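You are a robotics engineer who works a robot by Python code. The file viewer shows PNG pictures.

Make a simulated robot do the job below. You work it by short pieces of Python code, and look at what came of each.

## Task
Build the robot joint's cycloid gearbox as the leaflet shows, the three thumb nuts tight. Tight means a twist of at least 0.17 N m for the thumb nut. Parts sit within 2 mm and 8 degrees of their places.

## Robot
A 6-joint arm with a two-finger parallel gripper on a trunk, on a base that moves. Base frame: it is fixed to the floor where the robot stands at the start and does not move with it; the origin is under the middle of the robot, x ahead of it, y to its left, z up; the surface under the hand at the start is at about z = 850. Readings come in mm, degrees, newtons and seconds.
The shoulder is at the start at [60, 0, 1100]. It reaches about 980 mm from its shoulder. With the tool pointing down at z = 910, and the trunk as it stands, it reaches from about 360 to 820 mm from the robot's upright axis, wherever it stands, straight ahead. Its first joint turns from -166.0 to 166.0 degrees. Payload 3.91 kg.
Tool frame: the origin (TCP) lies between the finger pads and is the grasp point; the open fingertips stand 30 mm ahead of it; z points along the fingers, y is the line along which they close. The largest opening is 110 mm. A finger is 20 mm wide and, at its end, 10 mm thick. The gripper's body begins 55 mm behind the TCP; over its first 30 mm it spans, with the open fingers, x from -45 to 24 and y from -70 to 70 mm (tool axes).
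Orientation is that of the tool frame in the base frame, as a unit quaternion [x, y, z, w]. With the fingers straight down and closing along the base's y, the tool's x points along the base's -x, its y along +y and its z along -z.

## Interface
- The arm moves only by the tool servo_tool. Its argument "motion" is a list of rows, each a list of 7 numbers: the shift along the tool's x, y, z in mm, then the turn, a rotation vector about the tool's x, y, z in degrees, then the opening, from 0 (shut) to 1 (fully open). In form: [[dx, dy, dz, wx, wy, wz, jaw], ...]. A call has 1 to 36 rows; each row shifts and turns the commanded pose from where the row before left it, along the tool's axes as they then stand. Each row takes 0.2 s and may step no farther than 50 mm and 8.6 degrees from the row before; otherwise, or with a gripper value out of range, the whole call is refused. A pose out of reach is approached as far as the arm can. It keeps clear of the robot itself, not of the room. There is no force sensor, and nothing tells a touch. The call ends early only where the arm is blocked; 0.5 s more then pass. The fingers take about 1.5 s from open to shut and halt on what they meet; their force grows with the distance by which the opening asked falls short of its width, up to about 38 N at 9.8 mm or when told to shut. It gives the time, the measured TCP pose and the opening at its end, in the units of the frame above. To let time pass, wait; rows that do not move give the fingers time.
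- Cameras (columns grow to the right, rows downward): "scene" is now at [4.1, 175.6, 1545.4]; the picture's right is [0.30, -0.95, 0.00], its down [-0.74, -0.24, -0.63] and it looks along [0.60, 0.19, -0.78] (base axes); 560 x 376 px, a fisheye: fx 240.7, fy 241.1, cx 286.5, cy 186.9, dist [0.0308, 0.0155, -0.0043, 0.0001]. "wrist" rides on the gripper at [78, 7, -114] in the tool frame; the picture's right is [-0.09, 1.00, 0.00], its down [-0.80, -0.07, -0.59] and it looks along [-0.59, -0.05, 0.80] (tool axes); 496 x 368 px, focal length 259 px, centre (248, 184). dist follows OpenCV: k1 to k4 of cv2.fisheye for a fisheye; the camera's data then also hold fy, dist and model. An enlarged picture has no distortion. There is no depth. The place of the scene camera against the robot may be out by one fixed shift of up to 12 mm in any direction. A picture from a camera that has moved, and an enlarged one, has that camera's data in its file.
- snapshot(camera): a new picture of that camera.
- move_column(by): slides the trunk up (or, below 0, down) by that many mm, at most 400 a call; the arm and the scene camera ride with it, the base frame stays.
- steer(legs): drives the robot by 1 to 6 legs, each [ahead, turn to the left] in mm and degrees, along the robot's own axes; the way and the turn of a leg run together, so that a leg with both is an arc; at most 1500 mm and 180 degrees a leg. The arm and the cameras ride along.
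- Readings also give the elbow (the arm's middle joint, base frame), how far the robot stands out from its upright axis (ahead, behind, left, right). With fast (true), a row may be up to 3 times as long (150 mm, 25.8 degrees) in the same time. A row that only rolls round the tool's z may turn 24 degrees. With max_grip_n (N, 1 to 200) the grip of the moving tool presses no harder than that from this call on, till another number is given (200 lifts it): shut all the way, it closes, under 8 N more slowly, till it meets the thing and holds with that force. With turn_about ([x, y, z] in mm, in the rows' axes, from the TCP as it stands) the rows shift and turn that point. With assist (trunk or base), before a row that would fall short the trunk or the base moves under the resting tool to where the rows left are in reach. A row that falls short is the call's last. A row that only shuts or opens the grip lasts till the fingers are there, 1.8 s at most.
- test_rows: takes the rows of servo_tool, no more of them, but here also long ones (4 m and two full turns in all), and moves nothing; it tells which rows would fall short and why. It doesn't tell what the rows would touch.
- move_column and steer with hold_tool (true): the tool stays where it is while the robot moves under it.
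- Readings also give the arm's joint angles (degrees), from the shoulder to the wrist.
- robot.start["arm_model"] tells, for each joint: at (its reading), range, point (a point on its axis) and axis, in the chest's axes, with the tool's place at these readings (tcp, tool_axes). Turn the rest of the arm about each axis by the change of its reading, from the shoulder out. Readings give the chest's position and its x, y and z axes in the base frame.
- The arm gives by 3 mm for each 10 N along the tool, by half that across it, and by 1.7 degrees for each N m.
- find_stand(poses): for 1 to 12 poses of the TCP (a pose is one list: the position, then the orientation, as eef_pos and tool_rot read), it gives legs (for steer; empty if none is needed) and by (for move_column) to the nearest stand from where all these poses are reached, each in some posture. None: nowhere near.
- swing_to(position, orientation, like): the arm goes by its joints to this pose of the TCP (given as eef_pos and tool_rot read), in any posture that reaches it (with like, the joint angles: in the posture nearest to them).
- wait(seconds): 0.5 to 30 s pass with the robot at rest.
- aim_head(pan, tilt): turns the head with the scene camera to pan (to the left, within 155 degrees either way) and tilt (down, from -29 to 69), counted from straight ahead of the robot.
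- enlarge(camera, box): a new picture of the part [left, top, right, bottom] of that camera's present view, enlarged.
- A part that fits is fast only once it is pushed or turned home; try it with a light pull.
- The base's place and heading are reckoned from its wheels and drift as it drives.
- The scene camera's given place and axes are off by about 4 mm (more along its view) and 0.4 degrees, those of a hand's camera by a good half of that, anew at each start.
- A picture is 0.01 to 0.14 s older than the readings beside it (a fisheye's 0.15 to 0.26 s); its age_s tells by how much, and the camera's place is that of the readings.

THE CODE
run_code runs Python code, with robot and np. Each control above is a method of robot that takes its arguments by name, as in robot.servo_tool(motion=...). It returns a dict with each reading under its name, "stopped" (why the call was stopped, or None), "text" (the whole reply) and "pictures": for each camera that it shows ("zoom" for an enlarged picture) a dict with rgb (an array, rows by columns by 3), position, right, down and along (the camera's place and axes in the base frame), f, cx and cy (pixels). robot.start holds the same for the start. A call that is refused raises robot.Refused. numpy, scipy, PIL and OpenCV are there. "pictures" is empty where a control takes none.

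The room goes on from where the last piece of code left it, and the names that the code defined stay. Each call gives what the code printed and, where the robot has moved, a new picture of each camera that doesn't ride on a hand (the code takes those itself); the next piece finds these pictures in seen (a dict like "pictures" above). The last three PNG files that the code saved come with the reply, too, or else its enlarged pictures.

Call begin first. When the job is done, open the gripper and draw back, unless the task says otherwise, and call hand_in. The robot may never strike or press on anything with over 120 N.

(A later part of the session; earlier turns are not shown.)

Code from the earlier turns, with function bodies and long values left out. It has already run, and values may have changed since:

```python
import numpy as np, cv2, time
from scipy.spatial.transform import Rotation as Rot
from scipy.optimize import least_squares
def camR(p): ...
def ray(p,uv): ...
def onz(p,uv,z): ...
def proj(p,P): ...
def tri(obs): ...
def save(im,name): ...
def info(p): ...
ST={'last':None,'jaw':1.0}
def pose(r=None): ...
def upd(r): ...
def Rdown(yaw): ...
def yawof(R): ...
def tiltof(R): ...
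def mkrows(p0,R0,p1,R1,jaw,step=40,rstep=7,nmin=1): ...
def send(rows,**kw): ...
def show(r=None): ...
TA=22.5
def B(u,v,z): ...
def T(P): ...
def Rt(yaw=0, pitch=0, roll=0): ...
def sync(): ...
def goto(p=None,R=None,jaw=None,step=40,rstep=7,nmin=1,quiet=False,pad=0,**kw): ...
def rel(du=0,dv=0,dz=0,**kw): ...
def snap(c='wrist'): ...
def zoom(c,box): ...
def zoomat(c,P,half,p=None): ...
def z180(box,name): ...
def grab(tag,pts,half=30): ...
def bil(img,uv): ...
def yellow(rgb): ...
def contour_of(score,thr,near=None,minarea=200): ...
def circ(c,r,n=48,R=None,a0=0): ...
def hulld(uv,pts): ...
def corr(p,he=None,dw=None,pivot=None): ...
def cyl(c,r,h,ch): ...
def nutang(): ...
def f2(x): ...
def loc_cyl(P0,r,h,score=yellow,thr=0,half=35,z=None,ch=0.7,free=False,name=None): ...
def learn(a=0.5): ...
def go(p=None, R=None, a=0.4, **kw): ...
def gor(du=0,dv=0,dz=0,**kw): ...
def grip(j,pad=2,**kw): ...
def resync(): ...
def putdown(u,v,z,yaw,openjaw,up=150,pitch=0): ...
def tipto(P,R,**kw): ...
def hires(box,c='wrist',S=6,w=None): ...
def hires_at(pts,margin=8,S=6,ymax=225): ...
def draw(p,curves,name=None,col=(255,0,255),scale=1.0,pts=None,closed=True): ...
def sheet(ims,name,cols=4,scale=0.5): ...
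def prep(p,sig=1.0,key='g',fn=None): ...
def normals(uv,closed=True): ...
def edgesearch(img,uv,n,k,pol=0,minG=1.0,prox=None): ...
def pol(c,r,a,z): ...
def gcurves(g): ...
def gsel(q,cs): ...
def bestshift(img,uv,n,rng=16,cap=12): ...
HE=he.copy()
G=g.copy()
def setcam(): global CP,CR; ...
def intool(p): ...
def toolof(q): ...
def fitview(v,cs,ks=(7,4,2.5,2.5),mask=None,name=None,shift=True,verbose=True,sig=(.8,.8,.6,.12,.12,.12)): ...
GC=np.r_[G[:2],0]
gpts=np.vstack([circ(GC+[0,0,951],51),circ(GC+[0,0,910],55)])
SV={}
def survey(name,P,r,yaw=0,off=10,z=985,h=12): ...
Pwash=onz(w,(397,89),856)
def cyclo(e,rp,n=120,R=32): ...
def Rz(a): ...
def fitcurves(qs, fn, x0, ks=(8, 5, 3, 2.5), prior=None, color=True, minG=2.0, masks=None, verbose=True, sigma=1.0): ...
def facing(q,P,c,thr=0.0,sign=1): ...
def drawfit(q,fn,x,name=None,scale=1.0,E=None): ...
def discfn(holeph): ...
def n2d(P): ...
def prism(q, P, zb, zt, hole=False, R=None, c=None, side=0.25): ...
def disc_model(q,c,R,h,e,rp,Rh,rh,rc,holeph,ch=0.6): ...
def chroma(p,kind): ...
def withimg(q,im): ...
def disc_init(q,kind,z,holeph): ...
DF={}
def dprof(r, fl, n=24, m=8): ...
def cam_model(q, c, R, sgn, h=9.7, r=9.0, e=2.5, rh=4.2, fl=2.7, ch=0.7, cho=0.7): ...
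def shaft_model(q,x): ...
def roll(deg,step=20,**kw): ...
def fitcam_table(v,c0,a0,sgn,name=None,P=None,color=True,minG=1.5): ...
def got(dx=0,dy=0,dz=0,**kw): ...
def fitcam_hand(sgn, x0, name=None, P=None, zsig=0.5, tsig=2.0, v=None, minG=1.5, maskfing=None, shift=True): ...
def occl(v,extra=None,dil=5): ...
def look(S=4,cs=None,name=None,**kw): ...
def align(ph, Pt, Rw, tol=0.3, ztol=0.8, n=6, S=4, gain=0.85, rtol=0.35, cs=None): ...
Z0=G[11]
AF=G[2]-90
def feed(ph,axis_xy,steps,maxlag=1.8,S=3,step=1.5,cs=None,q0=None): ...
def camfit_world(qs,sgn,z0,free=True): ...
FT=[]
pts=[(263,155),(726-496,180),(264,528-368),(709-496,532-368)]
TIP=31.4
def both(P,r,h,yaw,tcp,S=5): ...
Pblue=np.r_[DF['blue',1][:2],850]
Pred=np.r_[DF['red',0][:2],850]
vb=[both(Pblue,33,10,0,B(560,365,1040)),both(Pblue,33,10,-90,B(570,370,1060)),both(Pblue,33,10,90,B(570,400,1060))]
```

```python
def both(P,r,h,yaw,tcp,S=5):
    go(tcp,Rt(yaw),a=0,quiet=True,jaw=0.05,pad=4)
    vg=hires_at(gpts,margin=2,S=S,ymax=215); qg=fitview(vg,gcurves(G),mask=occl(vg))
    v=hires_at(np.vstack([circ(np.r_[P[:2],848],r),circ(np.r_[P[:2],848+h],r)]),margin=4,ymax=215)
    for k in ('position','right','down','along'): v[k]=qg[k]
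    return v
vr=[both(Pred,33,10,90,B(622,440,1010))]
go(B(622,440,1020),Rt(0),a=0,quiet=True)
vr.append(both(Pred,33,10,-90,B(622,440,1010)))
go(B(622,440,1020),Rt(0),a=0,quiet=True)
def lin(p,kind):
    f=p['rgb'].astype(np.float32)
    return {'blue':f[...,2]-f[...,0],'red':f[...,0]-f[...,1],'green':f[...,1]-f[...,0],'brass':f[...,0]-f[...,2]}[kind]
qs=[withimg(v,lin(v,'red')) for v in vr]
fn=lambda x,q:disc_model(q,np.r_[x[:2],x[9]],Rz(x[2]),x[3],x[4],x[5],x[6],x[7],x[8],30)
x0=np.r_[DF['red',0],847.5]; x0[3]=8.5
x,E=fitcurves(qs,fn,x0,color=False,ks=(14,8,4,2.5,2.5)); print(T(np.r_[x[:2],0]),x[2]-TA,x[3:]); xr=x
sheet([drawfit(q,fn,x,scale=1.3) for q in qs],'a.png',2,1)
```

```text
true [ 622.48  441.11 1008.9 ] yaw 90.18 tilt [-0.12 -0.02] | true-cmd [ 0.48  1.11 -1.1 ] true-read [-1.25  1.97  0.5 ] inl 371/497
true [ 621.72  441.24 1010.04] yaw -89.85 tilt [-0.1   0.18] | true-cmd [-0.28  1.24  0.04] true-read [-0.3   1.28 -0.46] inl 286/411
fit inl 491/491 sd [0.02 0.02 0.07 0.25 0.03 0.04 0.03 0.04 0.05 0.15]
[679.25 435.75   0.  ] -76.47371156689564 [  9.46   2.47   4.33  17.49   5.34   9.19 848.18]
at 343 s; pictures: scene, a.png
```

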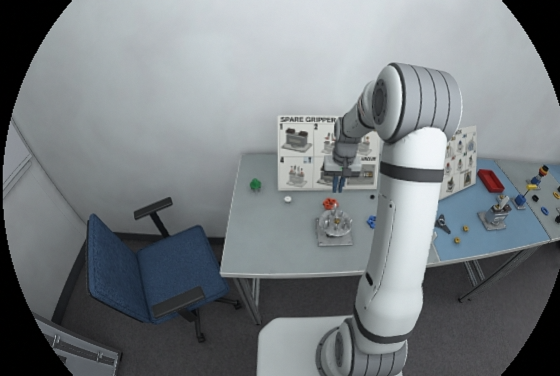

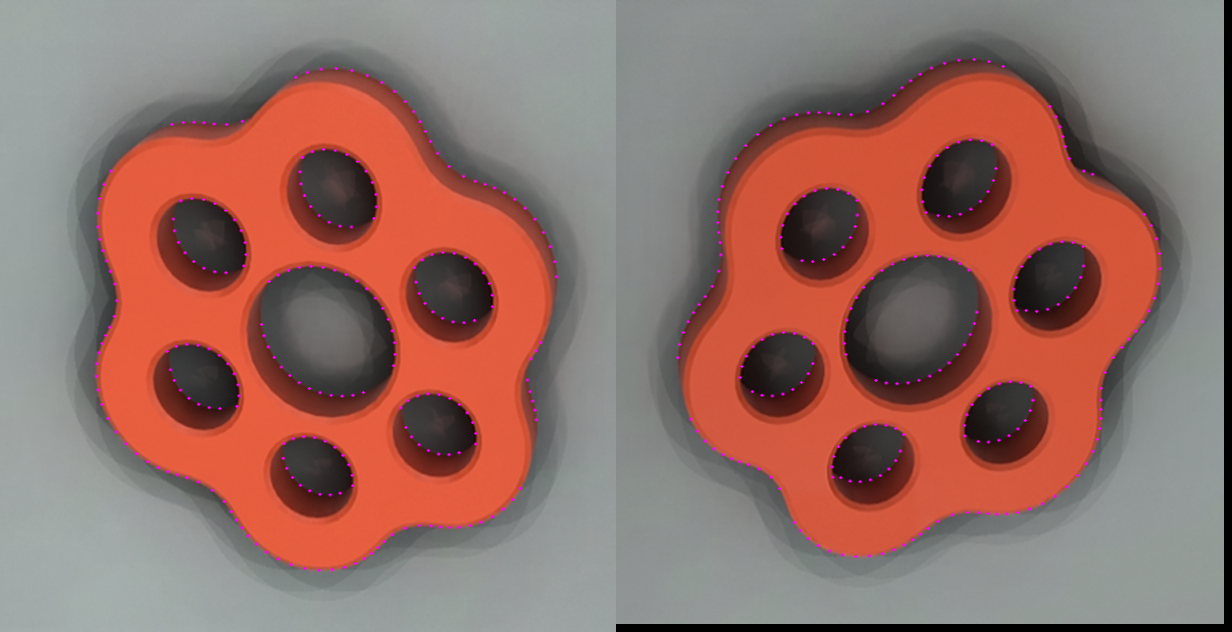

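```python
ZT=848.2
DP=dict(h=9.5,e=2.48,rp=4.33,Rh=17.5,rh=5.34,rc=9.19)
lib14=r'''
def lin(p,kind):
    f=p['rgb'].astype(np.float32)
    return {'blue':f[...,2]-f[...,0],'red':f[...,0]-f[...,1],'green':f[...,1]-f[...,0],'brass':f[...,0]-f[...,2]}[kind]
FLIP=np.diag([1.,-1,-1])
def RH(x): return Rot.from_rotvec(np.radians([x[4],x[5],0])).as_matrix()@Rz(x[3])@FLIP
def fingermask(q,wd=None,grow=1.0):
    wd=(ST['last']['width'] if wd is None else wd)/2; m=np.zeros(q['rgb'].shape[:2],np.uint8)
    for sy in (1,-1):
        for z0,z1,t in ((TIP+grow*0.5,5,11),(8,-50,18)):
            P=np.array([[x,sy*y,z] for x in (-10-grow,10+grow) for y in (wd-grow,wd+t+grow) for z in (z0,z1)])
            cv2.fillConvexPoly(m,cv2.convexHull(np.round(proj(q,P)).astype(np.int32)),1)
    return m>0
def flatten(cs):
    return np.vstack([c[0] for c in cs]),np.concatenate([np.ones(len(c[0]),bool) if c[1] is None else c[1] for c in cs])
def preshift(q,fn,x0,rng=30,mask=None):
    cs=fn(x0,q); uv=[proj(q,c[0]) for c in cs]; n=np.vstack([normals(u,len(c)<3 or c[2]) for u,c in zip(uv,cs)]); m=flatten(cs)[1]
    uv=np.vstack(uv); H,W=q['rgb'].shape[:2]
    if mask is not None: ii=np.round(uv).astype(int); m=m&~mask[ii[:,1].clip(0,H-1),ii[:,0].clip(0,W-1)]
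    sh=bestshift(prep(q),uv[m],n[m],rng); x=x0.copy(); x[:2]=onz(q,proj(q,x0[:3])+sh,x0[2])[:2]; return x
def fitdisc_tool(kind,x0,name=None,tsig=0.3,zsig=5,shift=True,v=None):
    x0=np.array(x0,float); hp={'blue':0,'red':30}[kind]
    if v is None:
        w=snap(); uv=proj(intool(w),np.vstack([circ(x0[:3],33),circ(x0[:3]-[0,0,10],33)]))
        v=hires([uv[:,0].min()-4,uv[:,1].min()-4,uv[:,0].max()+4,min(212,uv[:,1].max()+4)],w=w,S=5)
    q=withimg(intool(v),lin(v,kind)); fm=fingermask(q)
    fn=lambda x,q:disc_model(q,x[:3],RH(x),holeph=hp,**DP)
    xs=preshift(q,fn,x0,30,fm) if shift else x0
    x,E=fitcurves([q],fn,xs,color=False,ks=(9,5,3,2.5),masks=[fm],prior=lambda x:np.r_[(x[2]-x0[2])/zsig,x[4:]/tsig])
    if name: drawfit(q,fn,x,name,1.3)
    print(kind,'in tool',x); return x
def guess_tool(Pw,ang):
    p,R=ST['wp'],ST['wR']; d=R.T@Rz(ang)[:,0]
    return np.r_[R.T@(Pw-p),np.degrees(np.arctan2(d[1],d[0])),0,0]
'''
open('lib14.py','w').write(lib14); exec(lib14)
ST['cp']=ST['cp']+B(0,1.0,-0.3)
Pb=np.r_[DF['blue',1][:2],ZT]; ab=DF['blue',1][2]
go(Pb+[0,0,170],Rt(22),a=0,jaw=0.66); go(Pb+[0,0,75],a=0); go(Pb+[0,0,58],a=0,step=10)
xb=fitdisc_tool('blue',guess_tool(Pb,ab+120),'a.png')
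```

```text
at [ 583.47  276.35 1018.4 ] err [ 0.81 -1.53  0.2 ] rerr [ 0.23 -0.   -0.09] w 73.1
at [585.02 277.22 922.5 ] err [ 2.36 -0.66 -0.7 ] rerr [ 0.23  0.11 -0.19] w 73.1
at [583.72 275.38 905.9 ] err [ 1.05 -2.5  -0.3 ] rerr [ 0.23  0.23 -0.19] w 73.1
fit inl 248/248 sd [0.08 0.03 0.15 0.09 0.17 0.15]
blue in tool [-0.78 -0.11 57.69 89.78  0.08 -0.1 ]
at 347 s; pictures: scene, a.png
```

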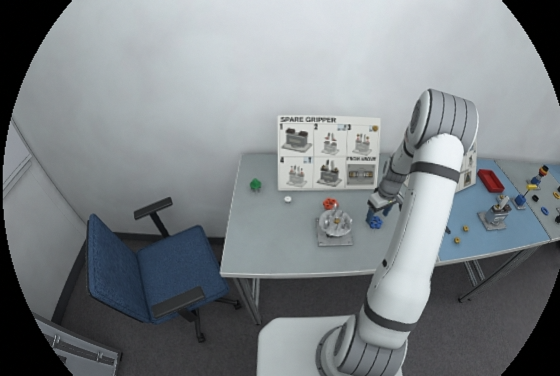

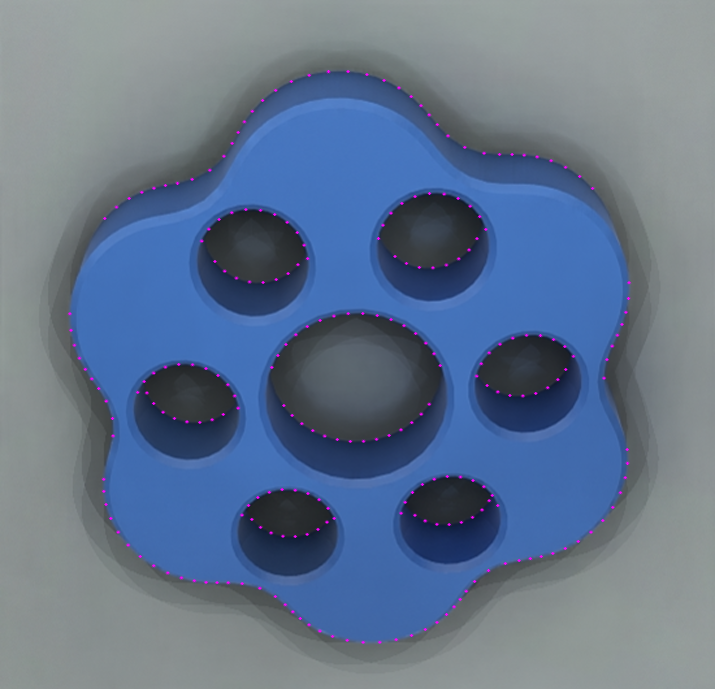

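```python
got(-0.8,0,12,step=6); got(0,0,8.7,step=4)
xb=fitdisc_tool('blue',np.r_[0,0,37,xb[3:]])
if abs(xb[2]-36.7)>0.6:
    got(0,0,xb[2]-36.7); xb=fitdisc_tool('blue',np.r_[xb[:2],36.7,xb[3:]])
grip(0,max_grip_n=20)
xb=fitdisc_tool('blue',np.r_[xb[0],0,xb[2:]],tsig=2)
gor(dz=20,a=0,step=6)
xb=fitdisc_tool('blue',xb,'a.png',tsig=2)
```

```text
at [585.03 276.46 893.7 ] err [ 1.63 -1.72 -0.5 ] rerr [ 0.23  0.11 -0.19] w 73.1
at [584.8  277.21 885.1 ] err [ 1.39 -0.98 -0.4 ] rerr [ 0.23  0.11 -0.19] w 73.1
fit inl 250/250 sd [0.07 0.03 0.12 0.09 0.15 0.14]
blue in tool [ 0.51 -0.37 37.87 89.78  0.07 -0.1 ]
at [585.41 276.85 883.5 ] err [ 2.   -1.34 -0.83] rerr [ 0.23  0.11 -0.19] w 73.1
fit inl 250/250 sd [0.07 0.02 0.12 0.09 0.15 0.13]
blue in tool [ 0.73 -0.42 36.52 89.78  0.07 -0.1 ]
width 54.3
fit inl 223/223 sd [0.09 0.03 0.16 0.1  0.18 0.17]
blue in tool [ 0.65 -0.1  36.14 89.71  0.15 -0.19]
at [585.08 276.33 904.7 ] err [ 1.68 -1.85  0.37] rerr [0.12 0.23 0.02] w 54.3
fit inl 222/222 sd [0.09 0.03 0.16 0.1  0.18 0.17]
blue in tool [ 0.61 -0.11 36.25 89.72  0.17 -0.32]
at 352 s; pictures: scene, a.png
```

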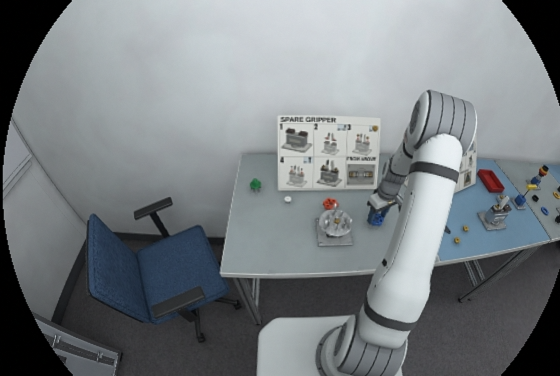

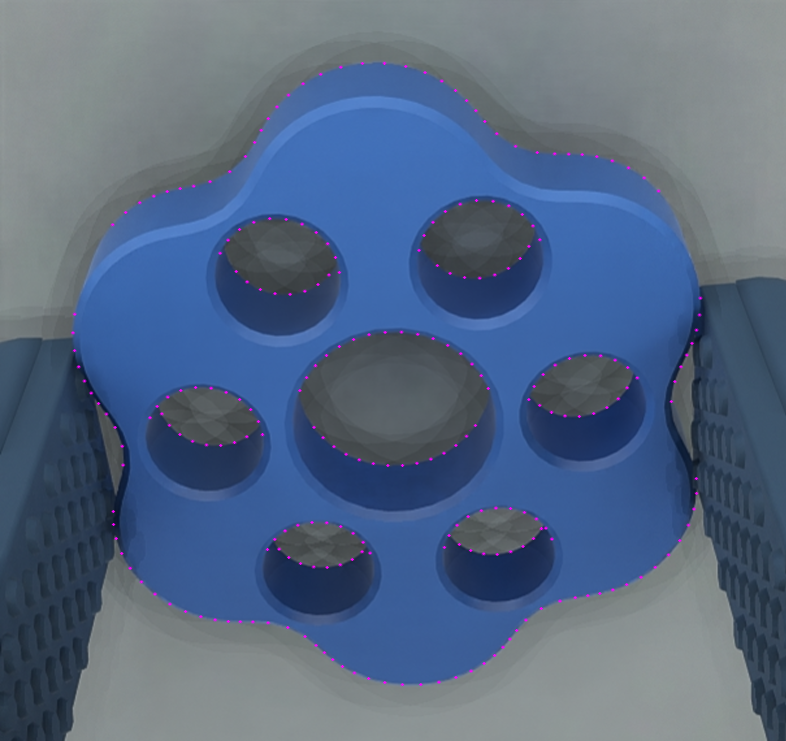

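```python
ph=xb[:3].copy(); Rw=Rt(89.45-180+xb[3])
CB=np.r_[G[:2],0]+2.48*Rz(AF)[:,0]+B(0.08,0.1,0)
gor(dz=110,a=0); go(CB+[0,0,975]-Rw@ph,Rw,a=0); Pt=CB+[0,0,950]; go(Pt-Rw@ph,Rw,a=0,step=8)
q,e,ok=align(ph,Pt,Rw,tol=0.6)
gor(dz=-9.5,a=0,step=3); Pt=CB+[0,0,940.5]
q,e,ok=align(ph,Pt,Rw,tol=0.3,rtol=0.3,n=8)
draw(q,[c for _,c in gcurves(G)],'a.png');
xb2=fitdisc_tool('blue',xb,tsig=2,shift=False)
```

```text
at [ 585.06  276.02 1014.2 ] err [ 1.66 -2.17 -0.13] rerr [0.12 0.34 0.02] w 54.3
at [ 553.65  439.81 1012.1 ] err [ 1.38 -2.32  0.85] rerr [-0.02 -0.11  0.01] w 54.3
at [552.85 441.   987.2 ] err [ 0.58 -1.12  0.95] rerr [-0.11  0.02  0.12] w 54.3
  miss [ 0.48 -0.24 -0.68] rot [ 0.11 -0.09  0.05] inl 260/316
at [553.32 440.05 977.2 ] err [ 1.05 -2.08  0.45] rerr [-0.11  0.02  0.12] w 54.3
  miss [ 0.36  0.53 -0.18] rot [ 0.12 -0.11  0.04] inl 264/318
  miss [ 0.12 -0.37 -0.06] rot [ 0.14 -0.06  0.06] inl 275/324
  miss [ 0.1   0.61 -0.71] rot [ 0.1  -0.06  0.04] inl 257/310
  miss [-0.16 -0.42 -0.4 ] rot [ 0.12 -0.07  0.05] inl 275/326
  miss [-0.17  0.47 -0.1 ] rot [ 0.11 -0.08  0.03] inl 266/324
  miss [ 0.59 -0.45  0.21] rot [ 0.1  -0.07  0.04] inl 265/319
  miss [ 0.42 -0.45  0.46] rot [ 0.11 -0.06  0.05] inl 266/318
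  miss [-0.79  0.53 -0.  ] rot [ 0.11 -0.07  0.04] inl 275/327
fit inl 224/224 sd [0.09 0.03 0.16 0.1  0.18 0.18]
blue in tool [ 0.46 -0.13 36.43 89.72  0.22 -0.57]
at 362 s; pictures: scene, a.png
```

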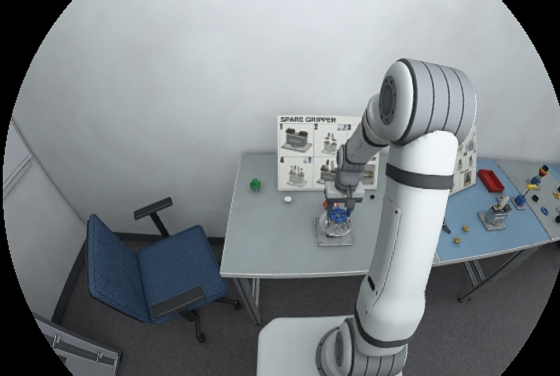

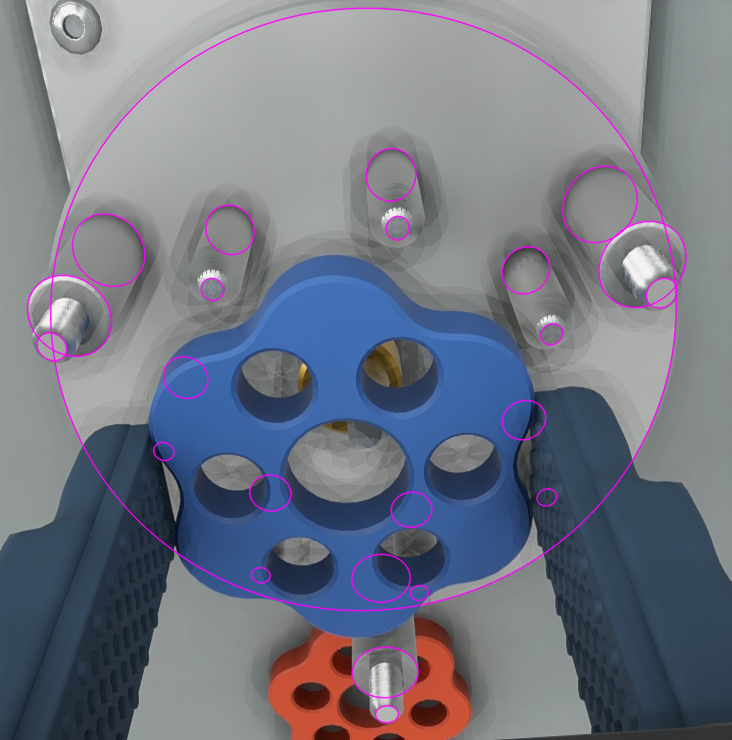

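```python
lib15=r'''
LD=np.zeros(2)
def nudge(e,dz=0,tol=0.2):
    # e: wanted shift in base axes; allows for the overshoot on reversal
    et=T(np.r_[e[:2],0])[:2]; d=np.zeros(2)
    for k in range(2):
        if abs(et[k])<tol: continue
        s=np.sign(et[k])
        d[k]=0.8*et[k] if s==LD[k] else s*max(0.8*abs(et[k])-0.4,0.13)
        LD[k]=s
    return B(d[0],d[1],dz)
def align(ph,Pt,Rw,tol=0.3,ztol=0.8,n=6,S=4,rtol=0.35,cs=None,q0=None):
    for i in range(n):
        q=q0 if (i==0 and q0 is not None) else look(S,verbose=False,cs=cs); e=Pt-(q['tp']+q['tR']@ph); er=np.degrees(Rot.from_matrix(Rw@q['tR'].T).as_rotvec())
        print('  miss',T(e),'rot',T(er),'inl %d/%d'%(q['inl'],q['n']))
        if q['inl']<0.35*q['n'] or np.linalg.norm(e)>8: print('BAD FIT'); return q,e,False
        if np.hypot(*e[:2])<tol and abs(e[2])<ztol and abs(er[2])<rtol and np.hypot(*er[:2])<0.6: return q,e,True
        if i==n-1: break
        d=nudge(e,0.8*e[2] if abs(e[2])>0.7*ztol else 0,tol*0.65)
        rv=er*0.7*np.array([np.hypot(*er[:2])>0.5]*2+[abs(er[2])>0.8*rtol])
        D=Rot.from_rotvec(np.radians(rv)).as_matrix(); Rn=D@ST['wR']
        go(ST['wp']+d+ST['wR']@ph-Rn@ph,Rn,a=0,quiet=True,nmin=2)
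    return q,e,False
def feed(ph,axis_xy,steps,maxlag=1.8,S=4,step=1.5,cs=None,q0=None,steer=False):
    q=q0 or look(S,verbose=False,cs=cs); off=q['tp'][2]-ST['wp'][2]
    for dz in steps:
        P=q['tp']+q['tR']@ph
        d=nudge(np.r_[axis_xy-P[:2],0],-dz,0.25) if steer else np.array([0,0,-dz])
        go(ST['wp']+d,a=0,step=step,quiet=True)
        q=look(S,verbose=False,cs=cs); P=q['tp']+q['tR']@ph; lag=q['tp'][2]-ST['wp'][2]-off
        print('  part z %.2f'%P[2],'off',T(np.r_[P[:2]-axis_xy,0])[:2],'lag %.2f'%lag,'yaw %.2f'%((yawof(q['tR'])-TA+180)%360-180),'tilt',np.degrees(T(q['tR'][:,2]))[:2],'w',ST['last']['width'],'inl %d/%d'%(q['inl'],q['n']))
        if lag>maxlag or ST['last'].get('stopped') or q['inl']<0.35*q['n']: return q,False
    return q,True
'''
open('lib15.py','w').write(lib15); exec(lib15)
LD[:]=[1,-1]; ph=(xb[:3]+xb2[:3])/2
q,e,ok=align(ph,Pt,Rw,tol=0.35,rtol=0.3,n=5,q0=q)
q,ok=feed(ph,CB[:2],[2,2,1.5],q0=q,steer=True)
xb2=fitdisc_tool('blue',xb,tsig=2,shift=False); draw(q,[c for _,c in gcurves(G)],'a.png')
s=snap('scene'); save(zoomat('scene',CB+[0,0,935],18,s),'b.png')
```

```text
miss [-0.86  0.54  0.09] rot [ 0.11 -0.07  0.04] inl 275/327
  miss [-0.04  0.48  0.47] rot [ 0.13 -0.07  0.05] inl 267/322
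  miss [-0.08  0.5   0.35] rot [ 0.14 -0.06  0.05] inl 270/320
  miss [-0.25 -0.54 -0.36] rot [ 0.12 -0.08  0.05] inl 279/326
  miss [-0.35 -0.51 -0.05] rot [ 0.12 -0.08  0.05] inl 274/324
  part z 938.34 off [ 0.36 -0.26] lag -0.22 yaw -0.87 tilt [-0.04 -0.12] w 54.3 inl 275/324
  part z 936.42 off [-0.39 -0.27] lag -0.14 yaw -0.88 tilt [-0.06 -0.11] w 54.3 inl 281/336
  part z 935.17 off [-0.24 -0.3 ] lag 0.11 yaw -0.88 tilt [-0.06 -0.11] w 54.3 inl 276/343
fit inl 224/225 sd [0.09 0.03 0.16 0.1  0.18 0.18]
blue in tool [ 0.47 -0.12 36.42 89.7   0.21 -0.54]
at 368 s; pictures: scene, a.png, b.png
```

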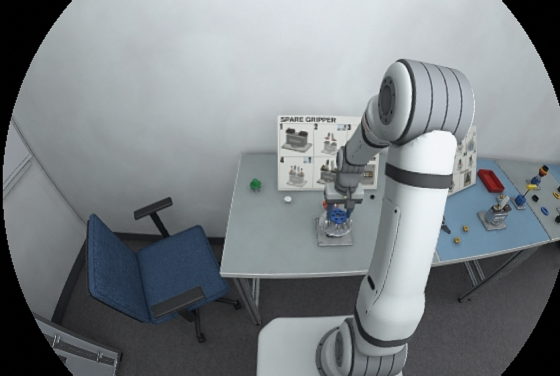

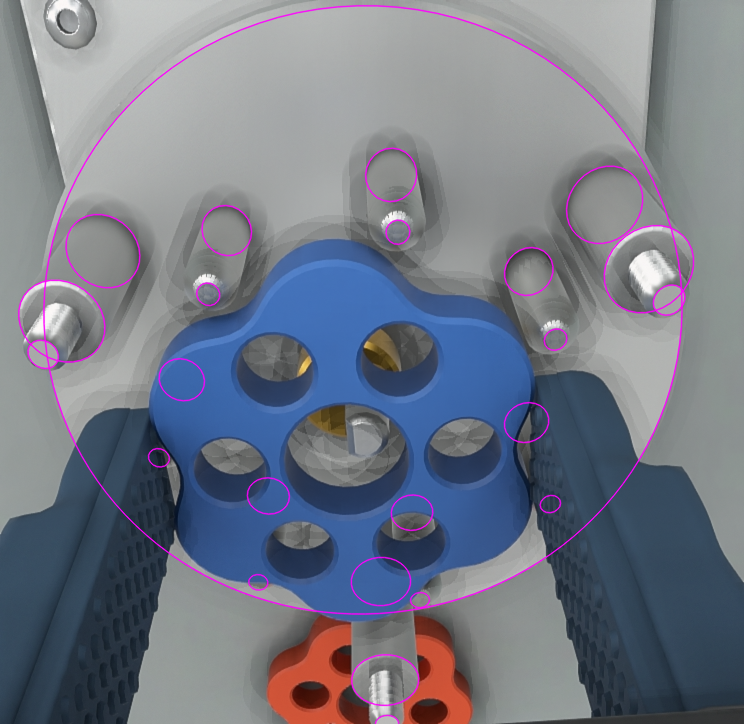

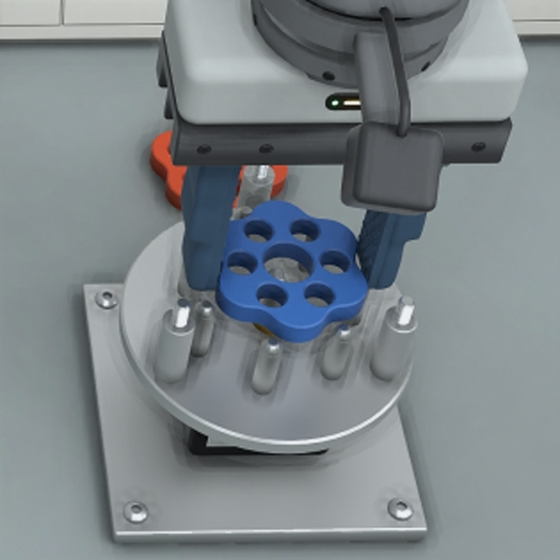

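```python
q,ok=feed(ph,CB[:2],[1.7],q0=q,steer=True)
grip(61/110,pad=4)
q=look(S=5); save(q,'a.png')
s=snap('scene'); save(zoomat('scene',CB+[0,0,935],18,s),'b.png')
```

```text
part z 933.06 off [-0.01  0.53] lag -0.41 yaw -0.89 tilt [-0.08 -0.12] w 54.3 inl 266/331
width 61.4
true [552.32 442.88 969.4 ] yaw -0.90 tilt [-0.08 -0.18] | true-cmd [-0.11 -0.14  0.4 ] true-read [-0.32  2.11 -0.1 ] inl 294/384
at 370 s; pictures: scene, a.png, b.png
```

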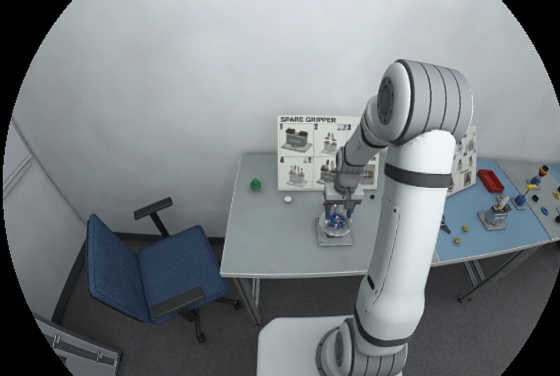

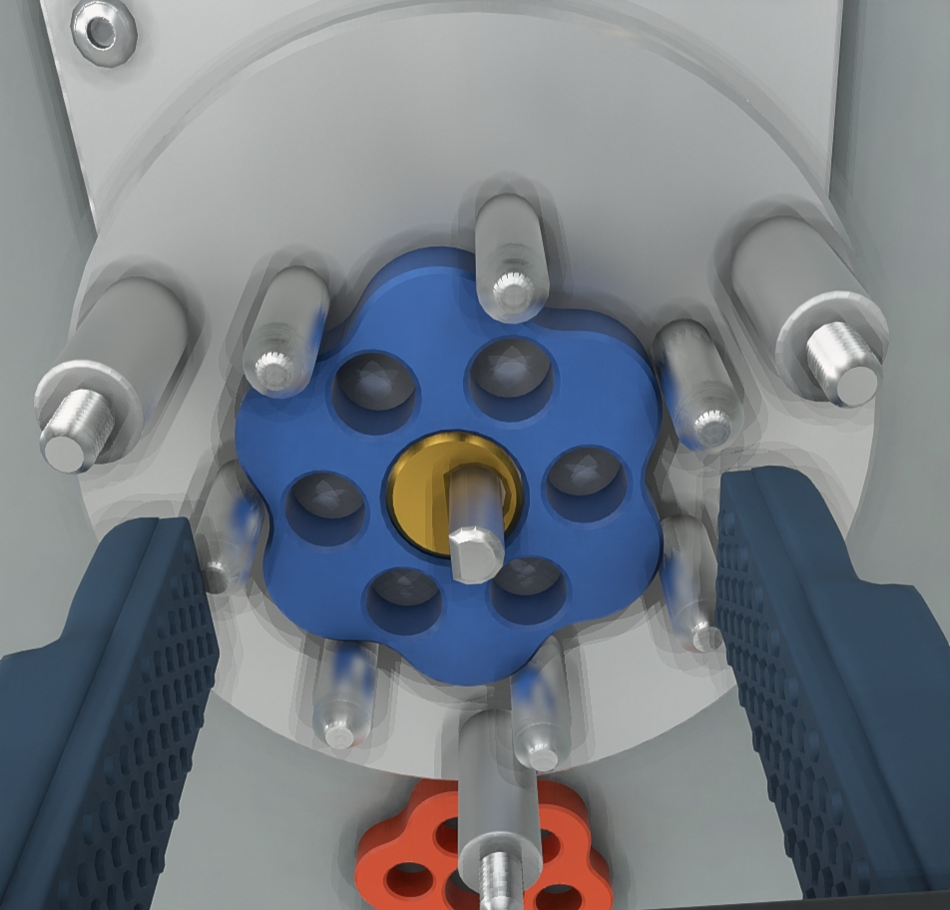

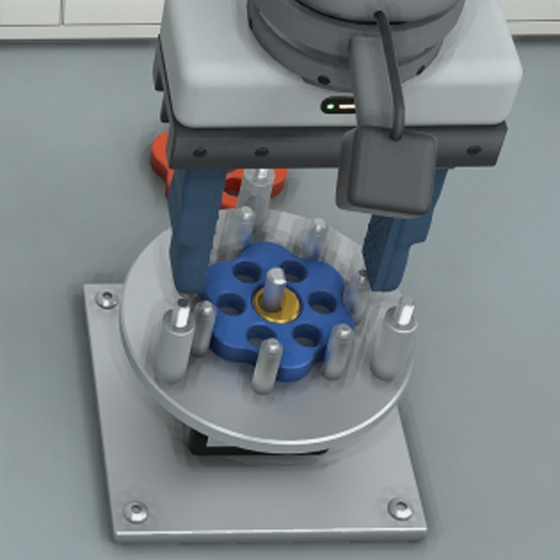

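```python
def pinmask(q,zlow):
    m=np.zeros(q['rgb'].shape[:2],np.uint8)
    its=[(pol(G[:2],32,G[2]-90+k*360/7,0),4.4,937.9) for k in range(7)]+[(pol(G[:2],47,G[2]+k*120,0),6.4,941) for k in range(3)]+[(pol(G[:2],47,G[2]+k*120,0),3.4,951.5) for k in range(3)]+[(GC,4.4,937.6)]
    for c,r,zt in its:
        P=np.vstack([circ(c+[0,0,zlow],r,16),circ(c+[0,0,zt],r,16)]); cv2.fillConvexPoly(m,cv2.convexHull(np.round(proj(q,P)).astype(np.int32)),1)
    return m>0
def discworld(qs,kind,c0,a0,name=None):
    hp={'blue':0,'red':30}[kind]; qq=[withimg(q,lin(q,kind)) for q in qs]
    def fn(x,q):
        cs=disc_model(q,x[:3],Rot.from_rotvec(np.radians([x[4],x[5],0])).as_matrix()@Rz(x[3]),holeph=hp,**DP); return cs[:-1]
    x,E=fitcurves(qq,fn,np.r_[c0,a0,0,0],color=False,ks=(8,5,3,2.5),masks=[pinmask(q,c0[2]) for q in qq],prior=lambda x:x[4:]/3)
    print(kind,'off axis',T(np.r_[x[:2]-G[:2],0]),'above plate %.2f'%(x[2]-Z0),'ang %.2f'%(x[3]-TA),'tilt',x[4:])
    if name: drawfit(qq[0],fn,x,name)
    return x
xblue=discworld([q],'blue',CB+[0,0,Z0],AF)
gor(dz=10,a=0,step=5); gor(dz=60,a=0)
Pw=np.r_[Pwash[:2],ZT]
go(Pw+[0,0,190],Rt(0),a=0,jaw=0.42); go(Pw+[0,0,100],a=0)
v1=hires_at(np.vstack([circ(Pw,17),circ(Pw+[0,0,25],17)]))
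go(Pw+B(-40,0,100),a=0)
v2=hires_at(np.vstack([circ(Pw,17),circ(Pw+[0,0,25],17)]))
s=snap('scene'); zs=zoomat('scene',Pw+[0,0,10],8,s)
sheet([v1,v2,zs],'a.png',3,1)
```

```text
fit inl 190/191 sd [0.09 0.04 0.19 0.12 0.24 0.21]
blue off axis [ 0.29 -2.24  0.  ] above plate 0.13 ang -89.87 tilt [ 0.06 -0.23]
at [553.42 441.09 979.7 ] err [ 1.   -1.93  0.7 ] rerr [-0.11  0.02  0.12] w 61.6
at [ 554.45  441.21 1038.9 ] err [ 2.02 -1.82 -0.1 ] rerr [-0.11  0.02  0.12] w 61.6
at [ 705.41  602.62 1039.5 ] err [-0.64 -2.29  1.3 ] rerr [-0.13 -0.09  0.23] w 46.3
at [705.96 603.16 948.5 ] err [-0.1  -1.76  0.3 ] rerr [-0.02 -0.11  0.23] w 46.3
at [666.39 603.53 948.5 ] err [ 0.33 -1.39  0.3 ] rerr [-0.02 -0.11  0.23] w 46.3
at 376 s; pictures: scene, a.png
```

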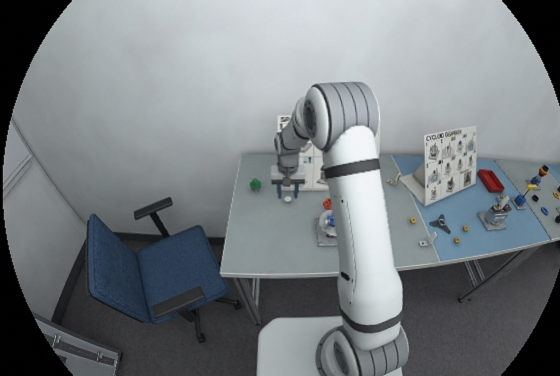

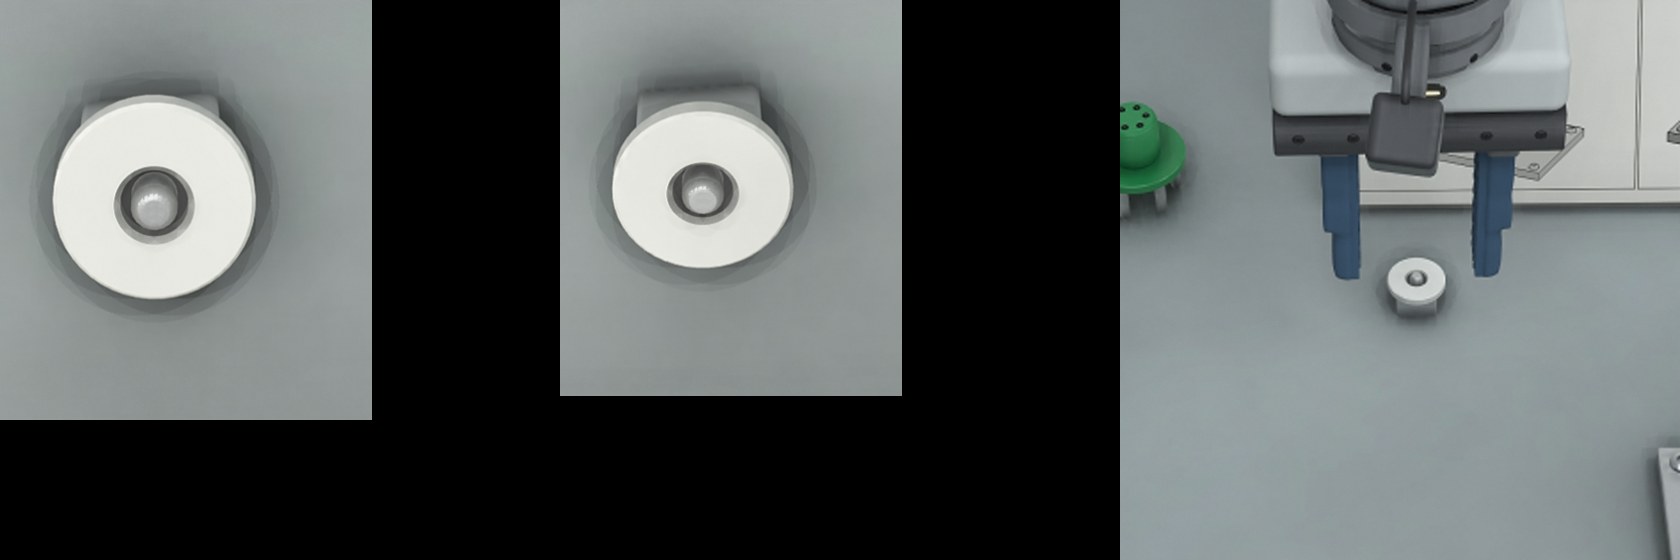

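```python
wv=[v1,v2]+SV['washer']
for yw in (70,-70):
    go(Pw+[0,0,130],Rt(yw),a=0,quiet=True); wv.append(hires_at(np.vstack([circ(Pw,17),circ(Pw+[0,0,25],17)])))
go(Pw+[0,0,130],Rt(0),a=0,quiet=True)
def white_c(v):
    c=contour_of(v['rgb'].astype(float).mean(2),195); return c
cs=[white_c(v) for v in wv]
def f(x):
    out=[]
    for i,(v,c) in enumerate(zip(wv,cs)):
        dw=x[4+6*i:10+6*i]; q=corr(v,HE,dw,pose(v['r'])[0]); P=onz(q,c[::8],x[2])
        out.append((np.linalg.norm(P[:,:2]-x[:2],axis=1)-x[3])/0.3); out.append(dw/[.7,.7,.6,.12,.12,.12])
    return np.concatenate(out)
s=least_squares(f,np.r_[Pw[:2],862,12,np.zeros(36)]); print(T(s.x[:3]),s.x[3],np.sqrt(np.diag(np.linalg.inv(s.jac.T@s.jac)))[:4]); print(s.x[4:].reshape(-1,6))
xw=s.x[:4].copy(); wq=[corr(v,HE,s.x[4+6*i:10+6*i],pose(v['r'])[0]) for i,v in enumerate(wv)]
def washer_model(q,c,R,h,r,rh,ch,chh):
    # c: centre of the top face
    out=prism(q,circ((0,0,0),r,48),-h+ch,-ch,R=R,c=c); out.append((circ((0,0,0),r-ch,48)@R.T+c,facing(q,circ((0,0,0),r-ch,48)@R.T+c,c,0.1)))
    out.append((circ((0,0,0),rh+chh,32)@R.T+c,None)); return out
fn=lambda x,q:washer_model(q,x[:3],np.eye(3),*x[3:])
x,E=fitcurves(wq,fn,np.r_[xw[:3],3,xw[3]+0.3,4.3,0.4,0.7],ks=(4,3,2.5),color=False,prior=lambda x:[(x[7]-0.7)/0.01]); print(T(x[:3]),x[3:]); xw=x
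sheet([drawfit(q,fn,x,scale=1.3) for q in wq],'a.png',3,1)
```

```text
[703.51 601.77 863.42] 12.85941735797654 [0.45 0.31 1.17 0.07]
[[-0.11  0.64 -1.07  0.02  0.04 -0.  ]
 [-0.07  0.61  0.35  0.02  0.    0.01]
 [-0.51 -0.74  1.17 -0.04 -0.01 -0.  ]
 [ 0.8  -0.28  0.75 -0.02 -0.02  0.01]
 [ 0.04 -0.23 -1.61 -0.06  0.01  0.  ]
 [-0.15  0.    0.4  -0.01  0.02 -0.  ]]
fit inl 530/561 sd [0.02 0.02 0.08 0.15 0.03 0.02 0.05 0.01]
[703.69 601.89 863.7 ] [ 3.51 12.87  4.46 -0.18  0.7 ]
at 385 s; pictures: scene, a.png
```

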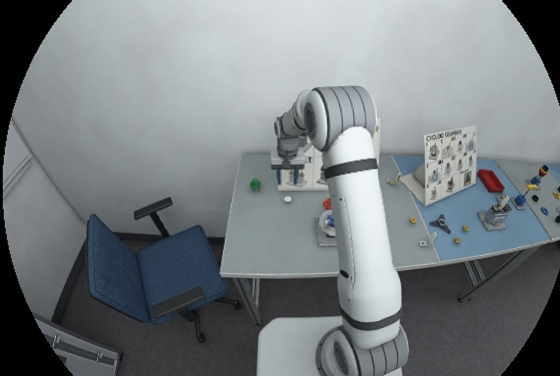

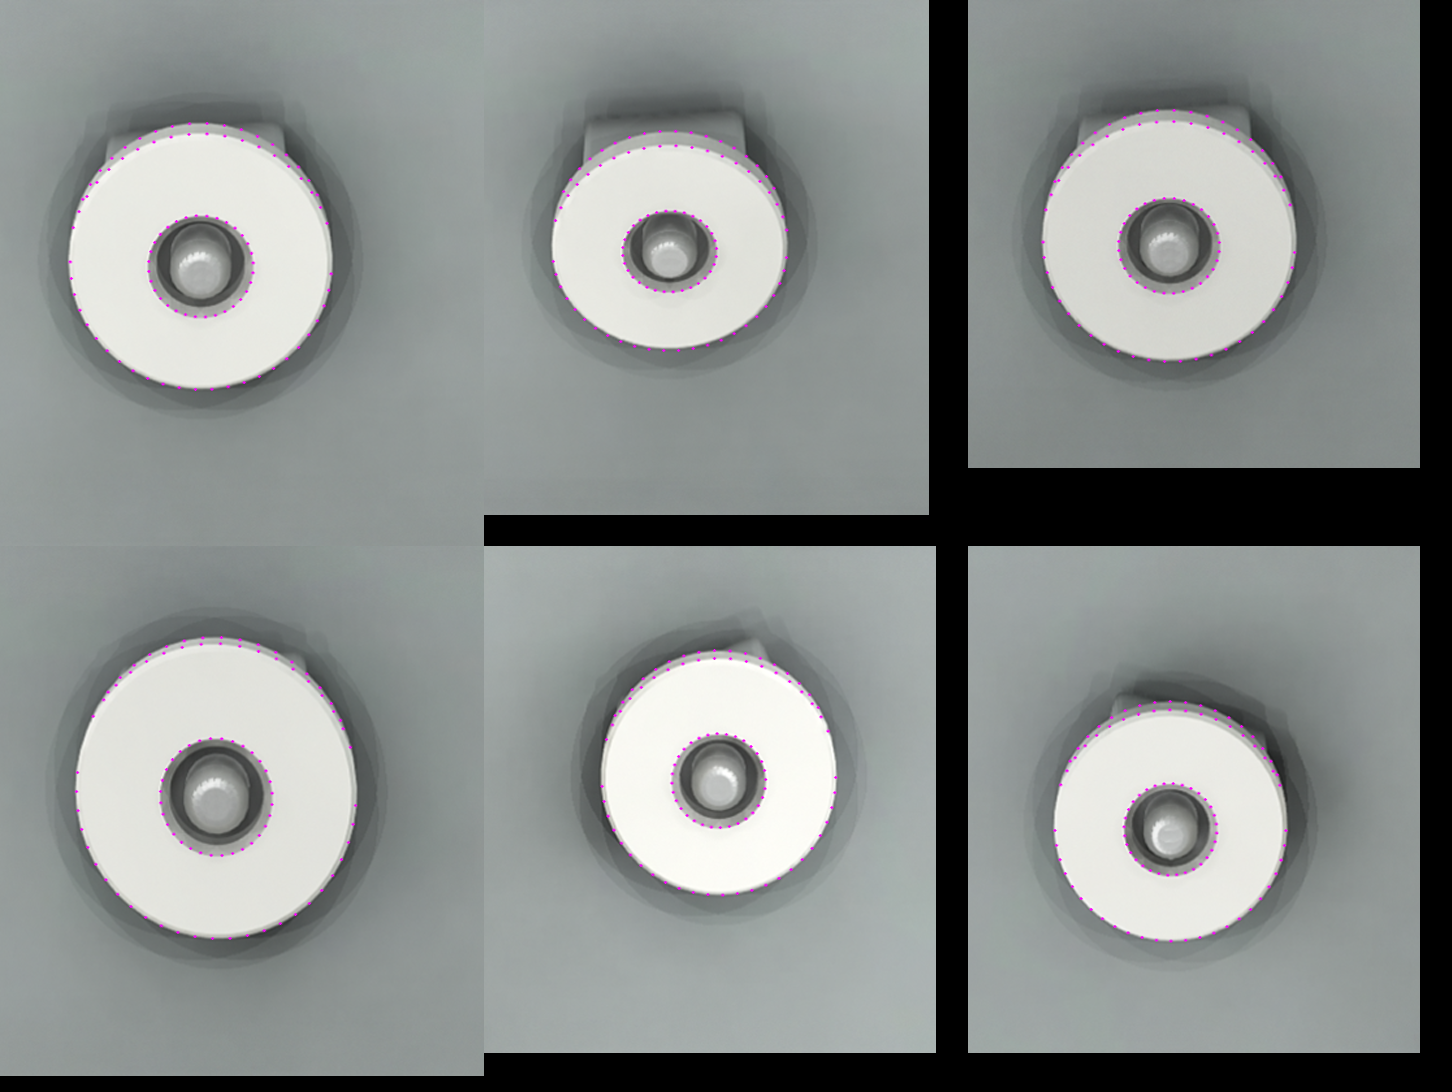

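```python
WP=dict(h=3.9,r=13.0,rh=4.3,ch=0.0,chh=0.88)
def fitwasher_tool(x0,name=None,tsig=0.3,zsig=3,shift=True):
    x0=np.array(x0,float); w=snap(); uv=proj(intool(w),circ(x0[:3],18))
    v=hires([uv[:,0].min()-2,uv[:,1].min()-2,uv[:,0].max()+2,min(212,uv[:,1].max()+2)],w=w); q=intool(v); fm=fingermask(q,grow=0.5)
    fn=lambda x,q:washer_model(q,x[:3],RH(x),3.5,13.0,4.3,0.0,0.88)
    xs=preshift(q,fn,x0,35,fm) if shift else x0
    x,E=fitcurves([q],fn,xs,color=False,ks=(7,4,3,2.5),masks=[fm],prior=lambda x:np.r_[(x[2]-x0[2])/zsig,x[3],x[4:]/tsig])
    if name: drawfit(q,fn,x,name,2)
    print('washer top in tool',x); return x
PW=xw[:3].copy()
go(PW+[0,0,70],Rt(0),a=0,jaw=0.37); go(PW+[0,0,44],a=0,step=8)
x=fitwasher_tool([0,0,44,0,0,0])
got(x[0],x[1],x[2]-34,step=5); x=fitwasher_tool([0,0,34,0,0,0])
got(x[0]*0.7,x[1]*0.7,x[2]-27,step=3); x=fitwasher_tool([0,0,27,0,0,0],'a.png')
s=snap('scene'); zs=zoomat('scene',PW,8,s); save(zs,'b.png')
```

```text
at [704.03 599.3  935.2 ] err [ 0.35 -2.6   1.5 ] rerr [-0.07  0.25  0.23] w 40.3
at [703.36 599.25 907.2 ] err [-0.32 -2.64 -0.5 ] rerr [-0.07  0.25  0.1 ] w 40.3
fit inl 75/93 sd [0.18 0.04 0.37 1.   0.28 0.28]
washer top in tool [-1.68  0.78 44.7  -0.   -0.    0.05]
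at [704.73 602.04 897.6 ] err [-0.63 -0.64  0.61] rerr [-0.07  0.25  0.1 ] w 40.3
fit inl 76/95 sd [0.17 0.04 0.33 1.   0.28 0.28]
washer top in tool [ 0.58 -0.59 34.14 -0.   -0.01  0.07]
at [706.33 600.4  889.5 ] err [ 1.37 -1.86 -0.35] rerr [-0.07  0.25  0.1 ] w 40.3
fit inl 71/95 sd [0.16 0.03 0.31 1.   0.28 0.28]
washer top in tool [ 0.61 -0.43 27.27 -0.   -0.01  0.08]
at 390 s; pictures: scene, a.png, b.png
```

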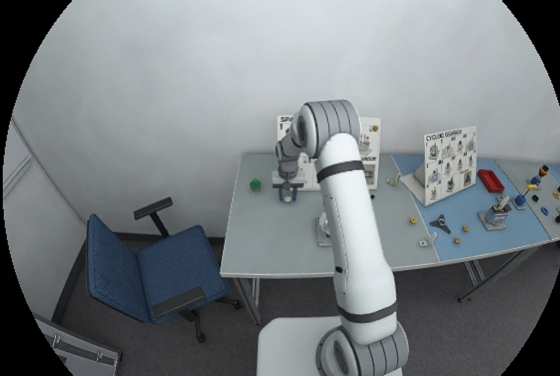

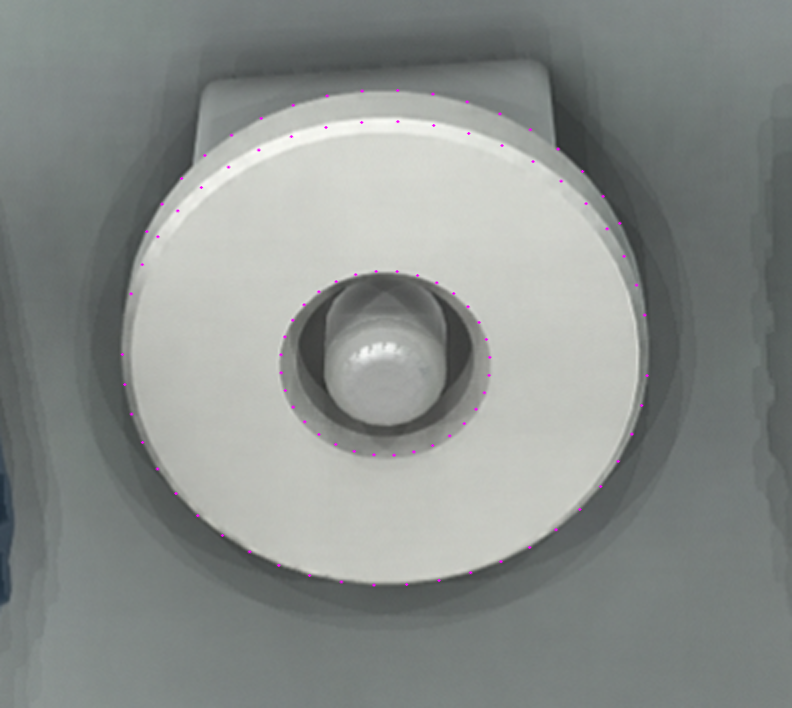

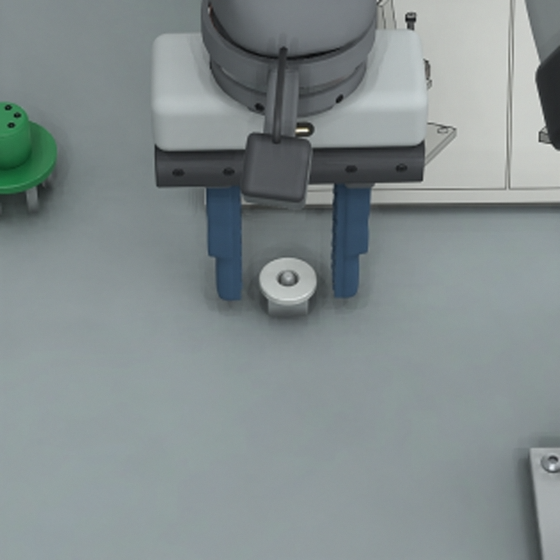

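```python
def fitwasher_tool(x0,name=None,tsig=0.3,zsig=3,shift=True):
    x0=np.array(x0,float); w=snap(); uv=proj(intool(w),circ(x0[:3],18))
    v=hires([uv[:,0].min()-2,uv[:,1].min()-2,uv[:,0].max()+2,min(212,uv[:,1].max()+2)],w=w); q=intool(v); fm=fingermask(q,grow=0.5)
    def fn(x,q):
        R=RH(x); c=x[:3]; cs=washer_model(q,c,R,4.0,13.0,4.3,0.5,0.9); P=circ((0,0,-0.5),13,48)@R.T+c
        return cs+[(P,facing(q,P,c,0.2))]
    xs=preshift(q,fn,x0,35,fm) if shift else x0
    x,E=fitcurves([q],fn,xs,color=False,ks=(4,3,2,2),masks=[fm],minG=1,prior=lambda x:np.r_[(x[2]-x0[2])/zsig,x[3],x[4:]/tsig])
    if name: drawfit(q,fn,x,name,2)
    print('washer top in tool',x); return x
x=fitwasher_tool(x)
grip(0,max_grip_n=15)
gor(dz=6,a=0,step=2); gor(dz=20,a=0,step=8)
xwh=fitwasher_tool(np.r_[x[0],0,x[2:]],'a.png',tsig=2)
```

```text
fit inl 112/112 sd [0.14 0.03 0.26 1.   0.25 0.25]
washer top in tool [ 0.91 -0.4  26.48 -0.   -0.03  0.01]
width 25.1
at [704.17 599.89 896.6 ] err [-0.79 -2.37  0.75] rerr [-0.07  0.25  0.23] w 25.1
at [705.08 601.57 916.  ] err [ 0.12 -0.69  0.15] rerr [-0.07  0.25  0.23] w 25.1
fit inl 95/98 sd [0.22 0.04 0.43 1.   0.54 0.5 ]
washer top in tool [ 1.32 -0.08 25.79 -0.    0.13 -0.12]
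at 393 s; pictures: scene, a.png
```

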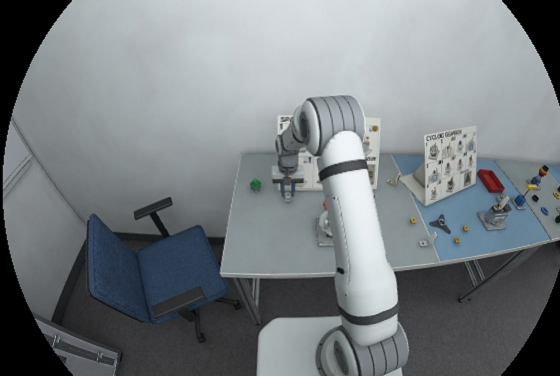

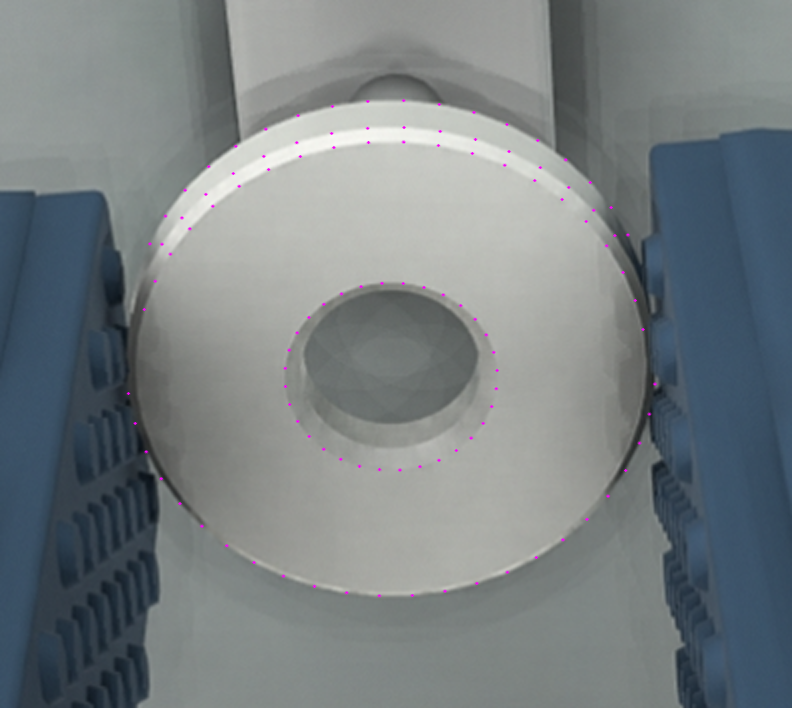

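```python
ph=np.array([1.1,-0.08,30.2]); Rw=Rt(89.45)
gor(dz=120,a=0); go(GC+[0,0,1035],Rt(30),a=0); go(GC+[0,0,985]-Rw@ph,Rw,a=0); Pt=GC+[0,0,950]; go(Pt-Rw@ph,Rw,a=0,step=10)
LD[:]=0
q,e,ok=align(ph,Pt,Rw,tol=0.6,n=3)
q,ok=feed(ph,G[:2],[4,3,3],q0=q,steer=True,step=2)
P=q['tp']+q['tR']@ph
if ok and np.hypot(*(P[:2]-G[:2]))<0.8:
    q,ok=feed(ph,G[:2],[2.5,2,2],q0=q,maxlag=1.5)
x=fitwasher_tool(xwh,'a.png',tsig=2,shift=False)
```

```text
at [ 706.6   601.05 1035.2 ] err [ 1.64 -1.21 -0.65] rerr [-0.07  0.25  0.23] w 25.1
at [ 551.89  441.83 1035.2 ] err [ 0.29 -2.58  0.2 ] rerr [0.21 0.24 0.22] w 25.1
at [ 552.72  444.09 1016.2 ] err [ 1.18 -1.42  1.  ] rerr [ 0.16 -0.03  0.07] w 25.1
at [553.21 442.15 979.9 ] err [ 1.68 -3.36 -0.3 ] rerr [ 0.19  0.13 -0.19] w 25.1
  miss [0.13 0.41 0.79] rot [-0.18 -0.12  0.13] inl 288/370
  part z 946.73 off [-0.23 -0.37] lag 1.51 yaw 89.32 tilt [-0.02  0.17] w 25.1 inl 278/364
  part z 943.71 off [ 0.28 -0.35] lag 1.50 yaw 89.31 tilt [-0.02  0.18] w 25.1 inl 280/365
  part z 940.22 off [-0.18  0.77] lag 1.01 yaw 89.32 tilt [-0.05  0.15] w 25.1 inl 281/370
  part z 938.55 off [-0.33  0.73] lag 0.82 yaw 89.32 tilt [-0.05  0.15] w 25.1 inl 293/366
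  part z 935.94 off [-0.23 -0.33] lag 0.22 yaw 89.31 tilt [-0.08  0.17] w 25.1 inl 259/339
  part z 934.50 off [-0.06 -0.28] lag 0.78 yaw 89.32 tilt [-0.07  0.16] w 25.1 inl 258/336
fit inl 95/97 sd [0.22 0.04 0.43 1.   0.53 0.5 ]
washer top in tool [ 1.33 -0.08 25.74 -0.    0.04  0.01]
at 404 s; pictures: scene, a.png
```

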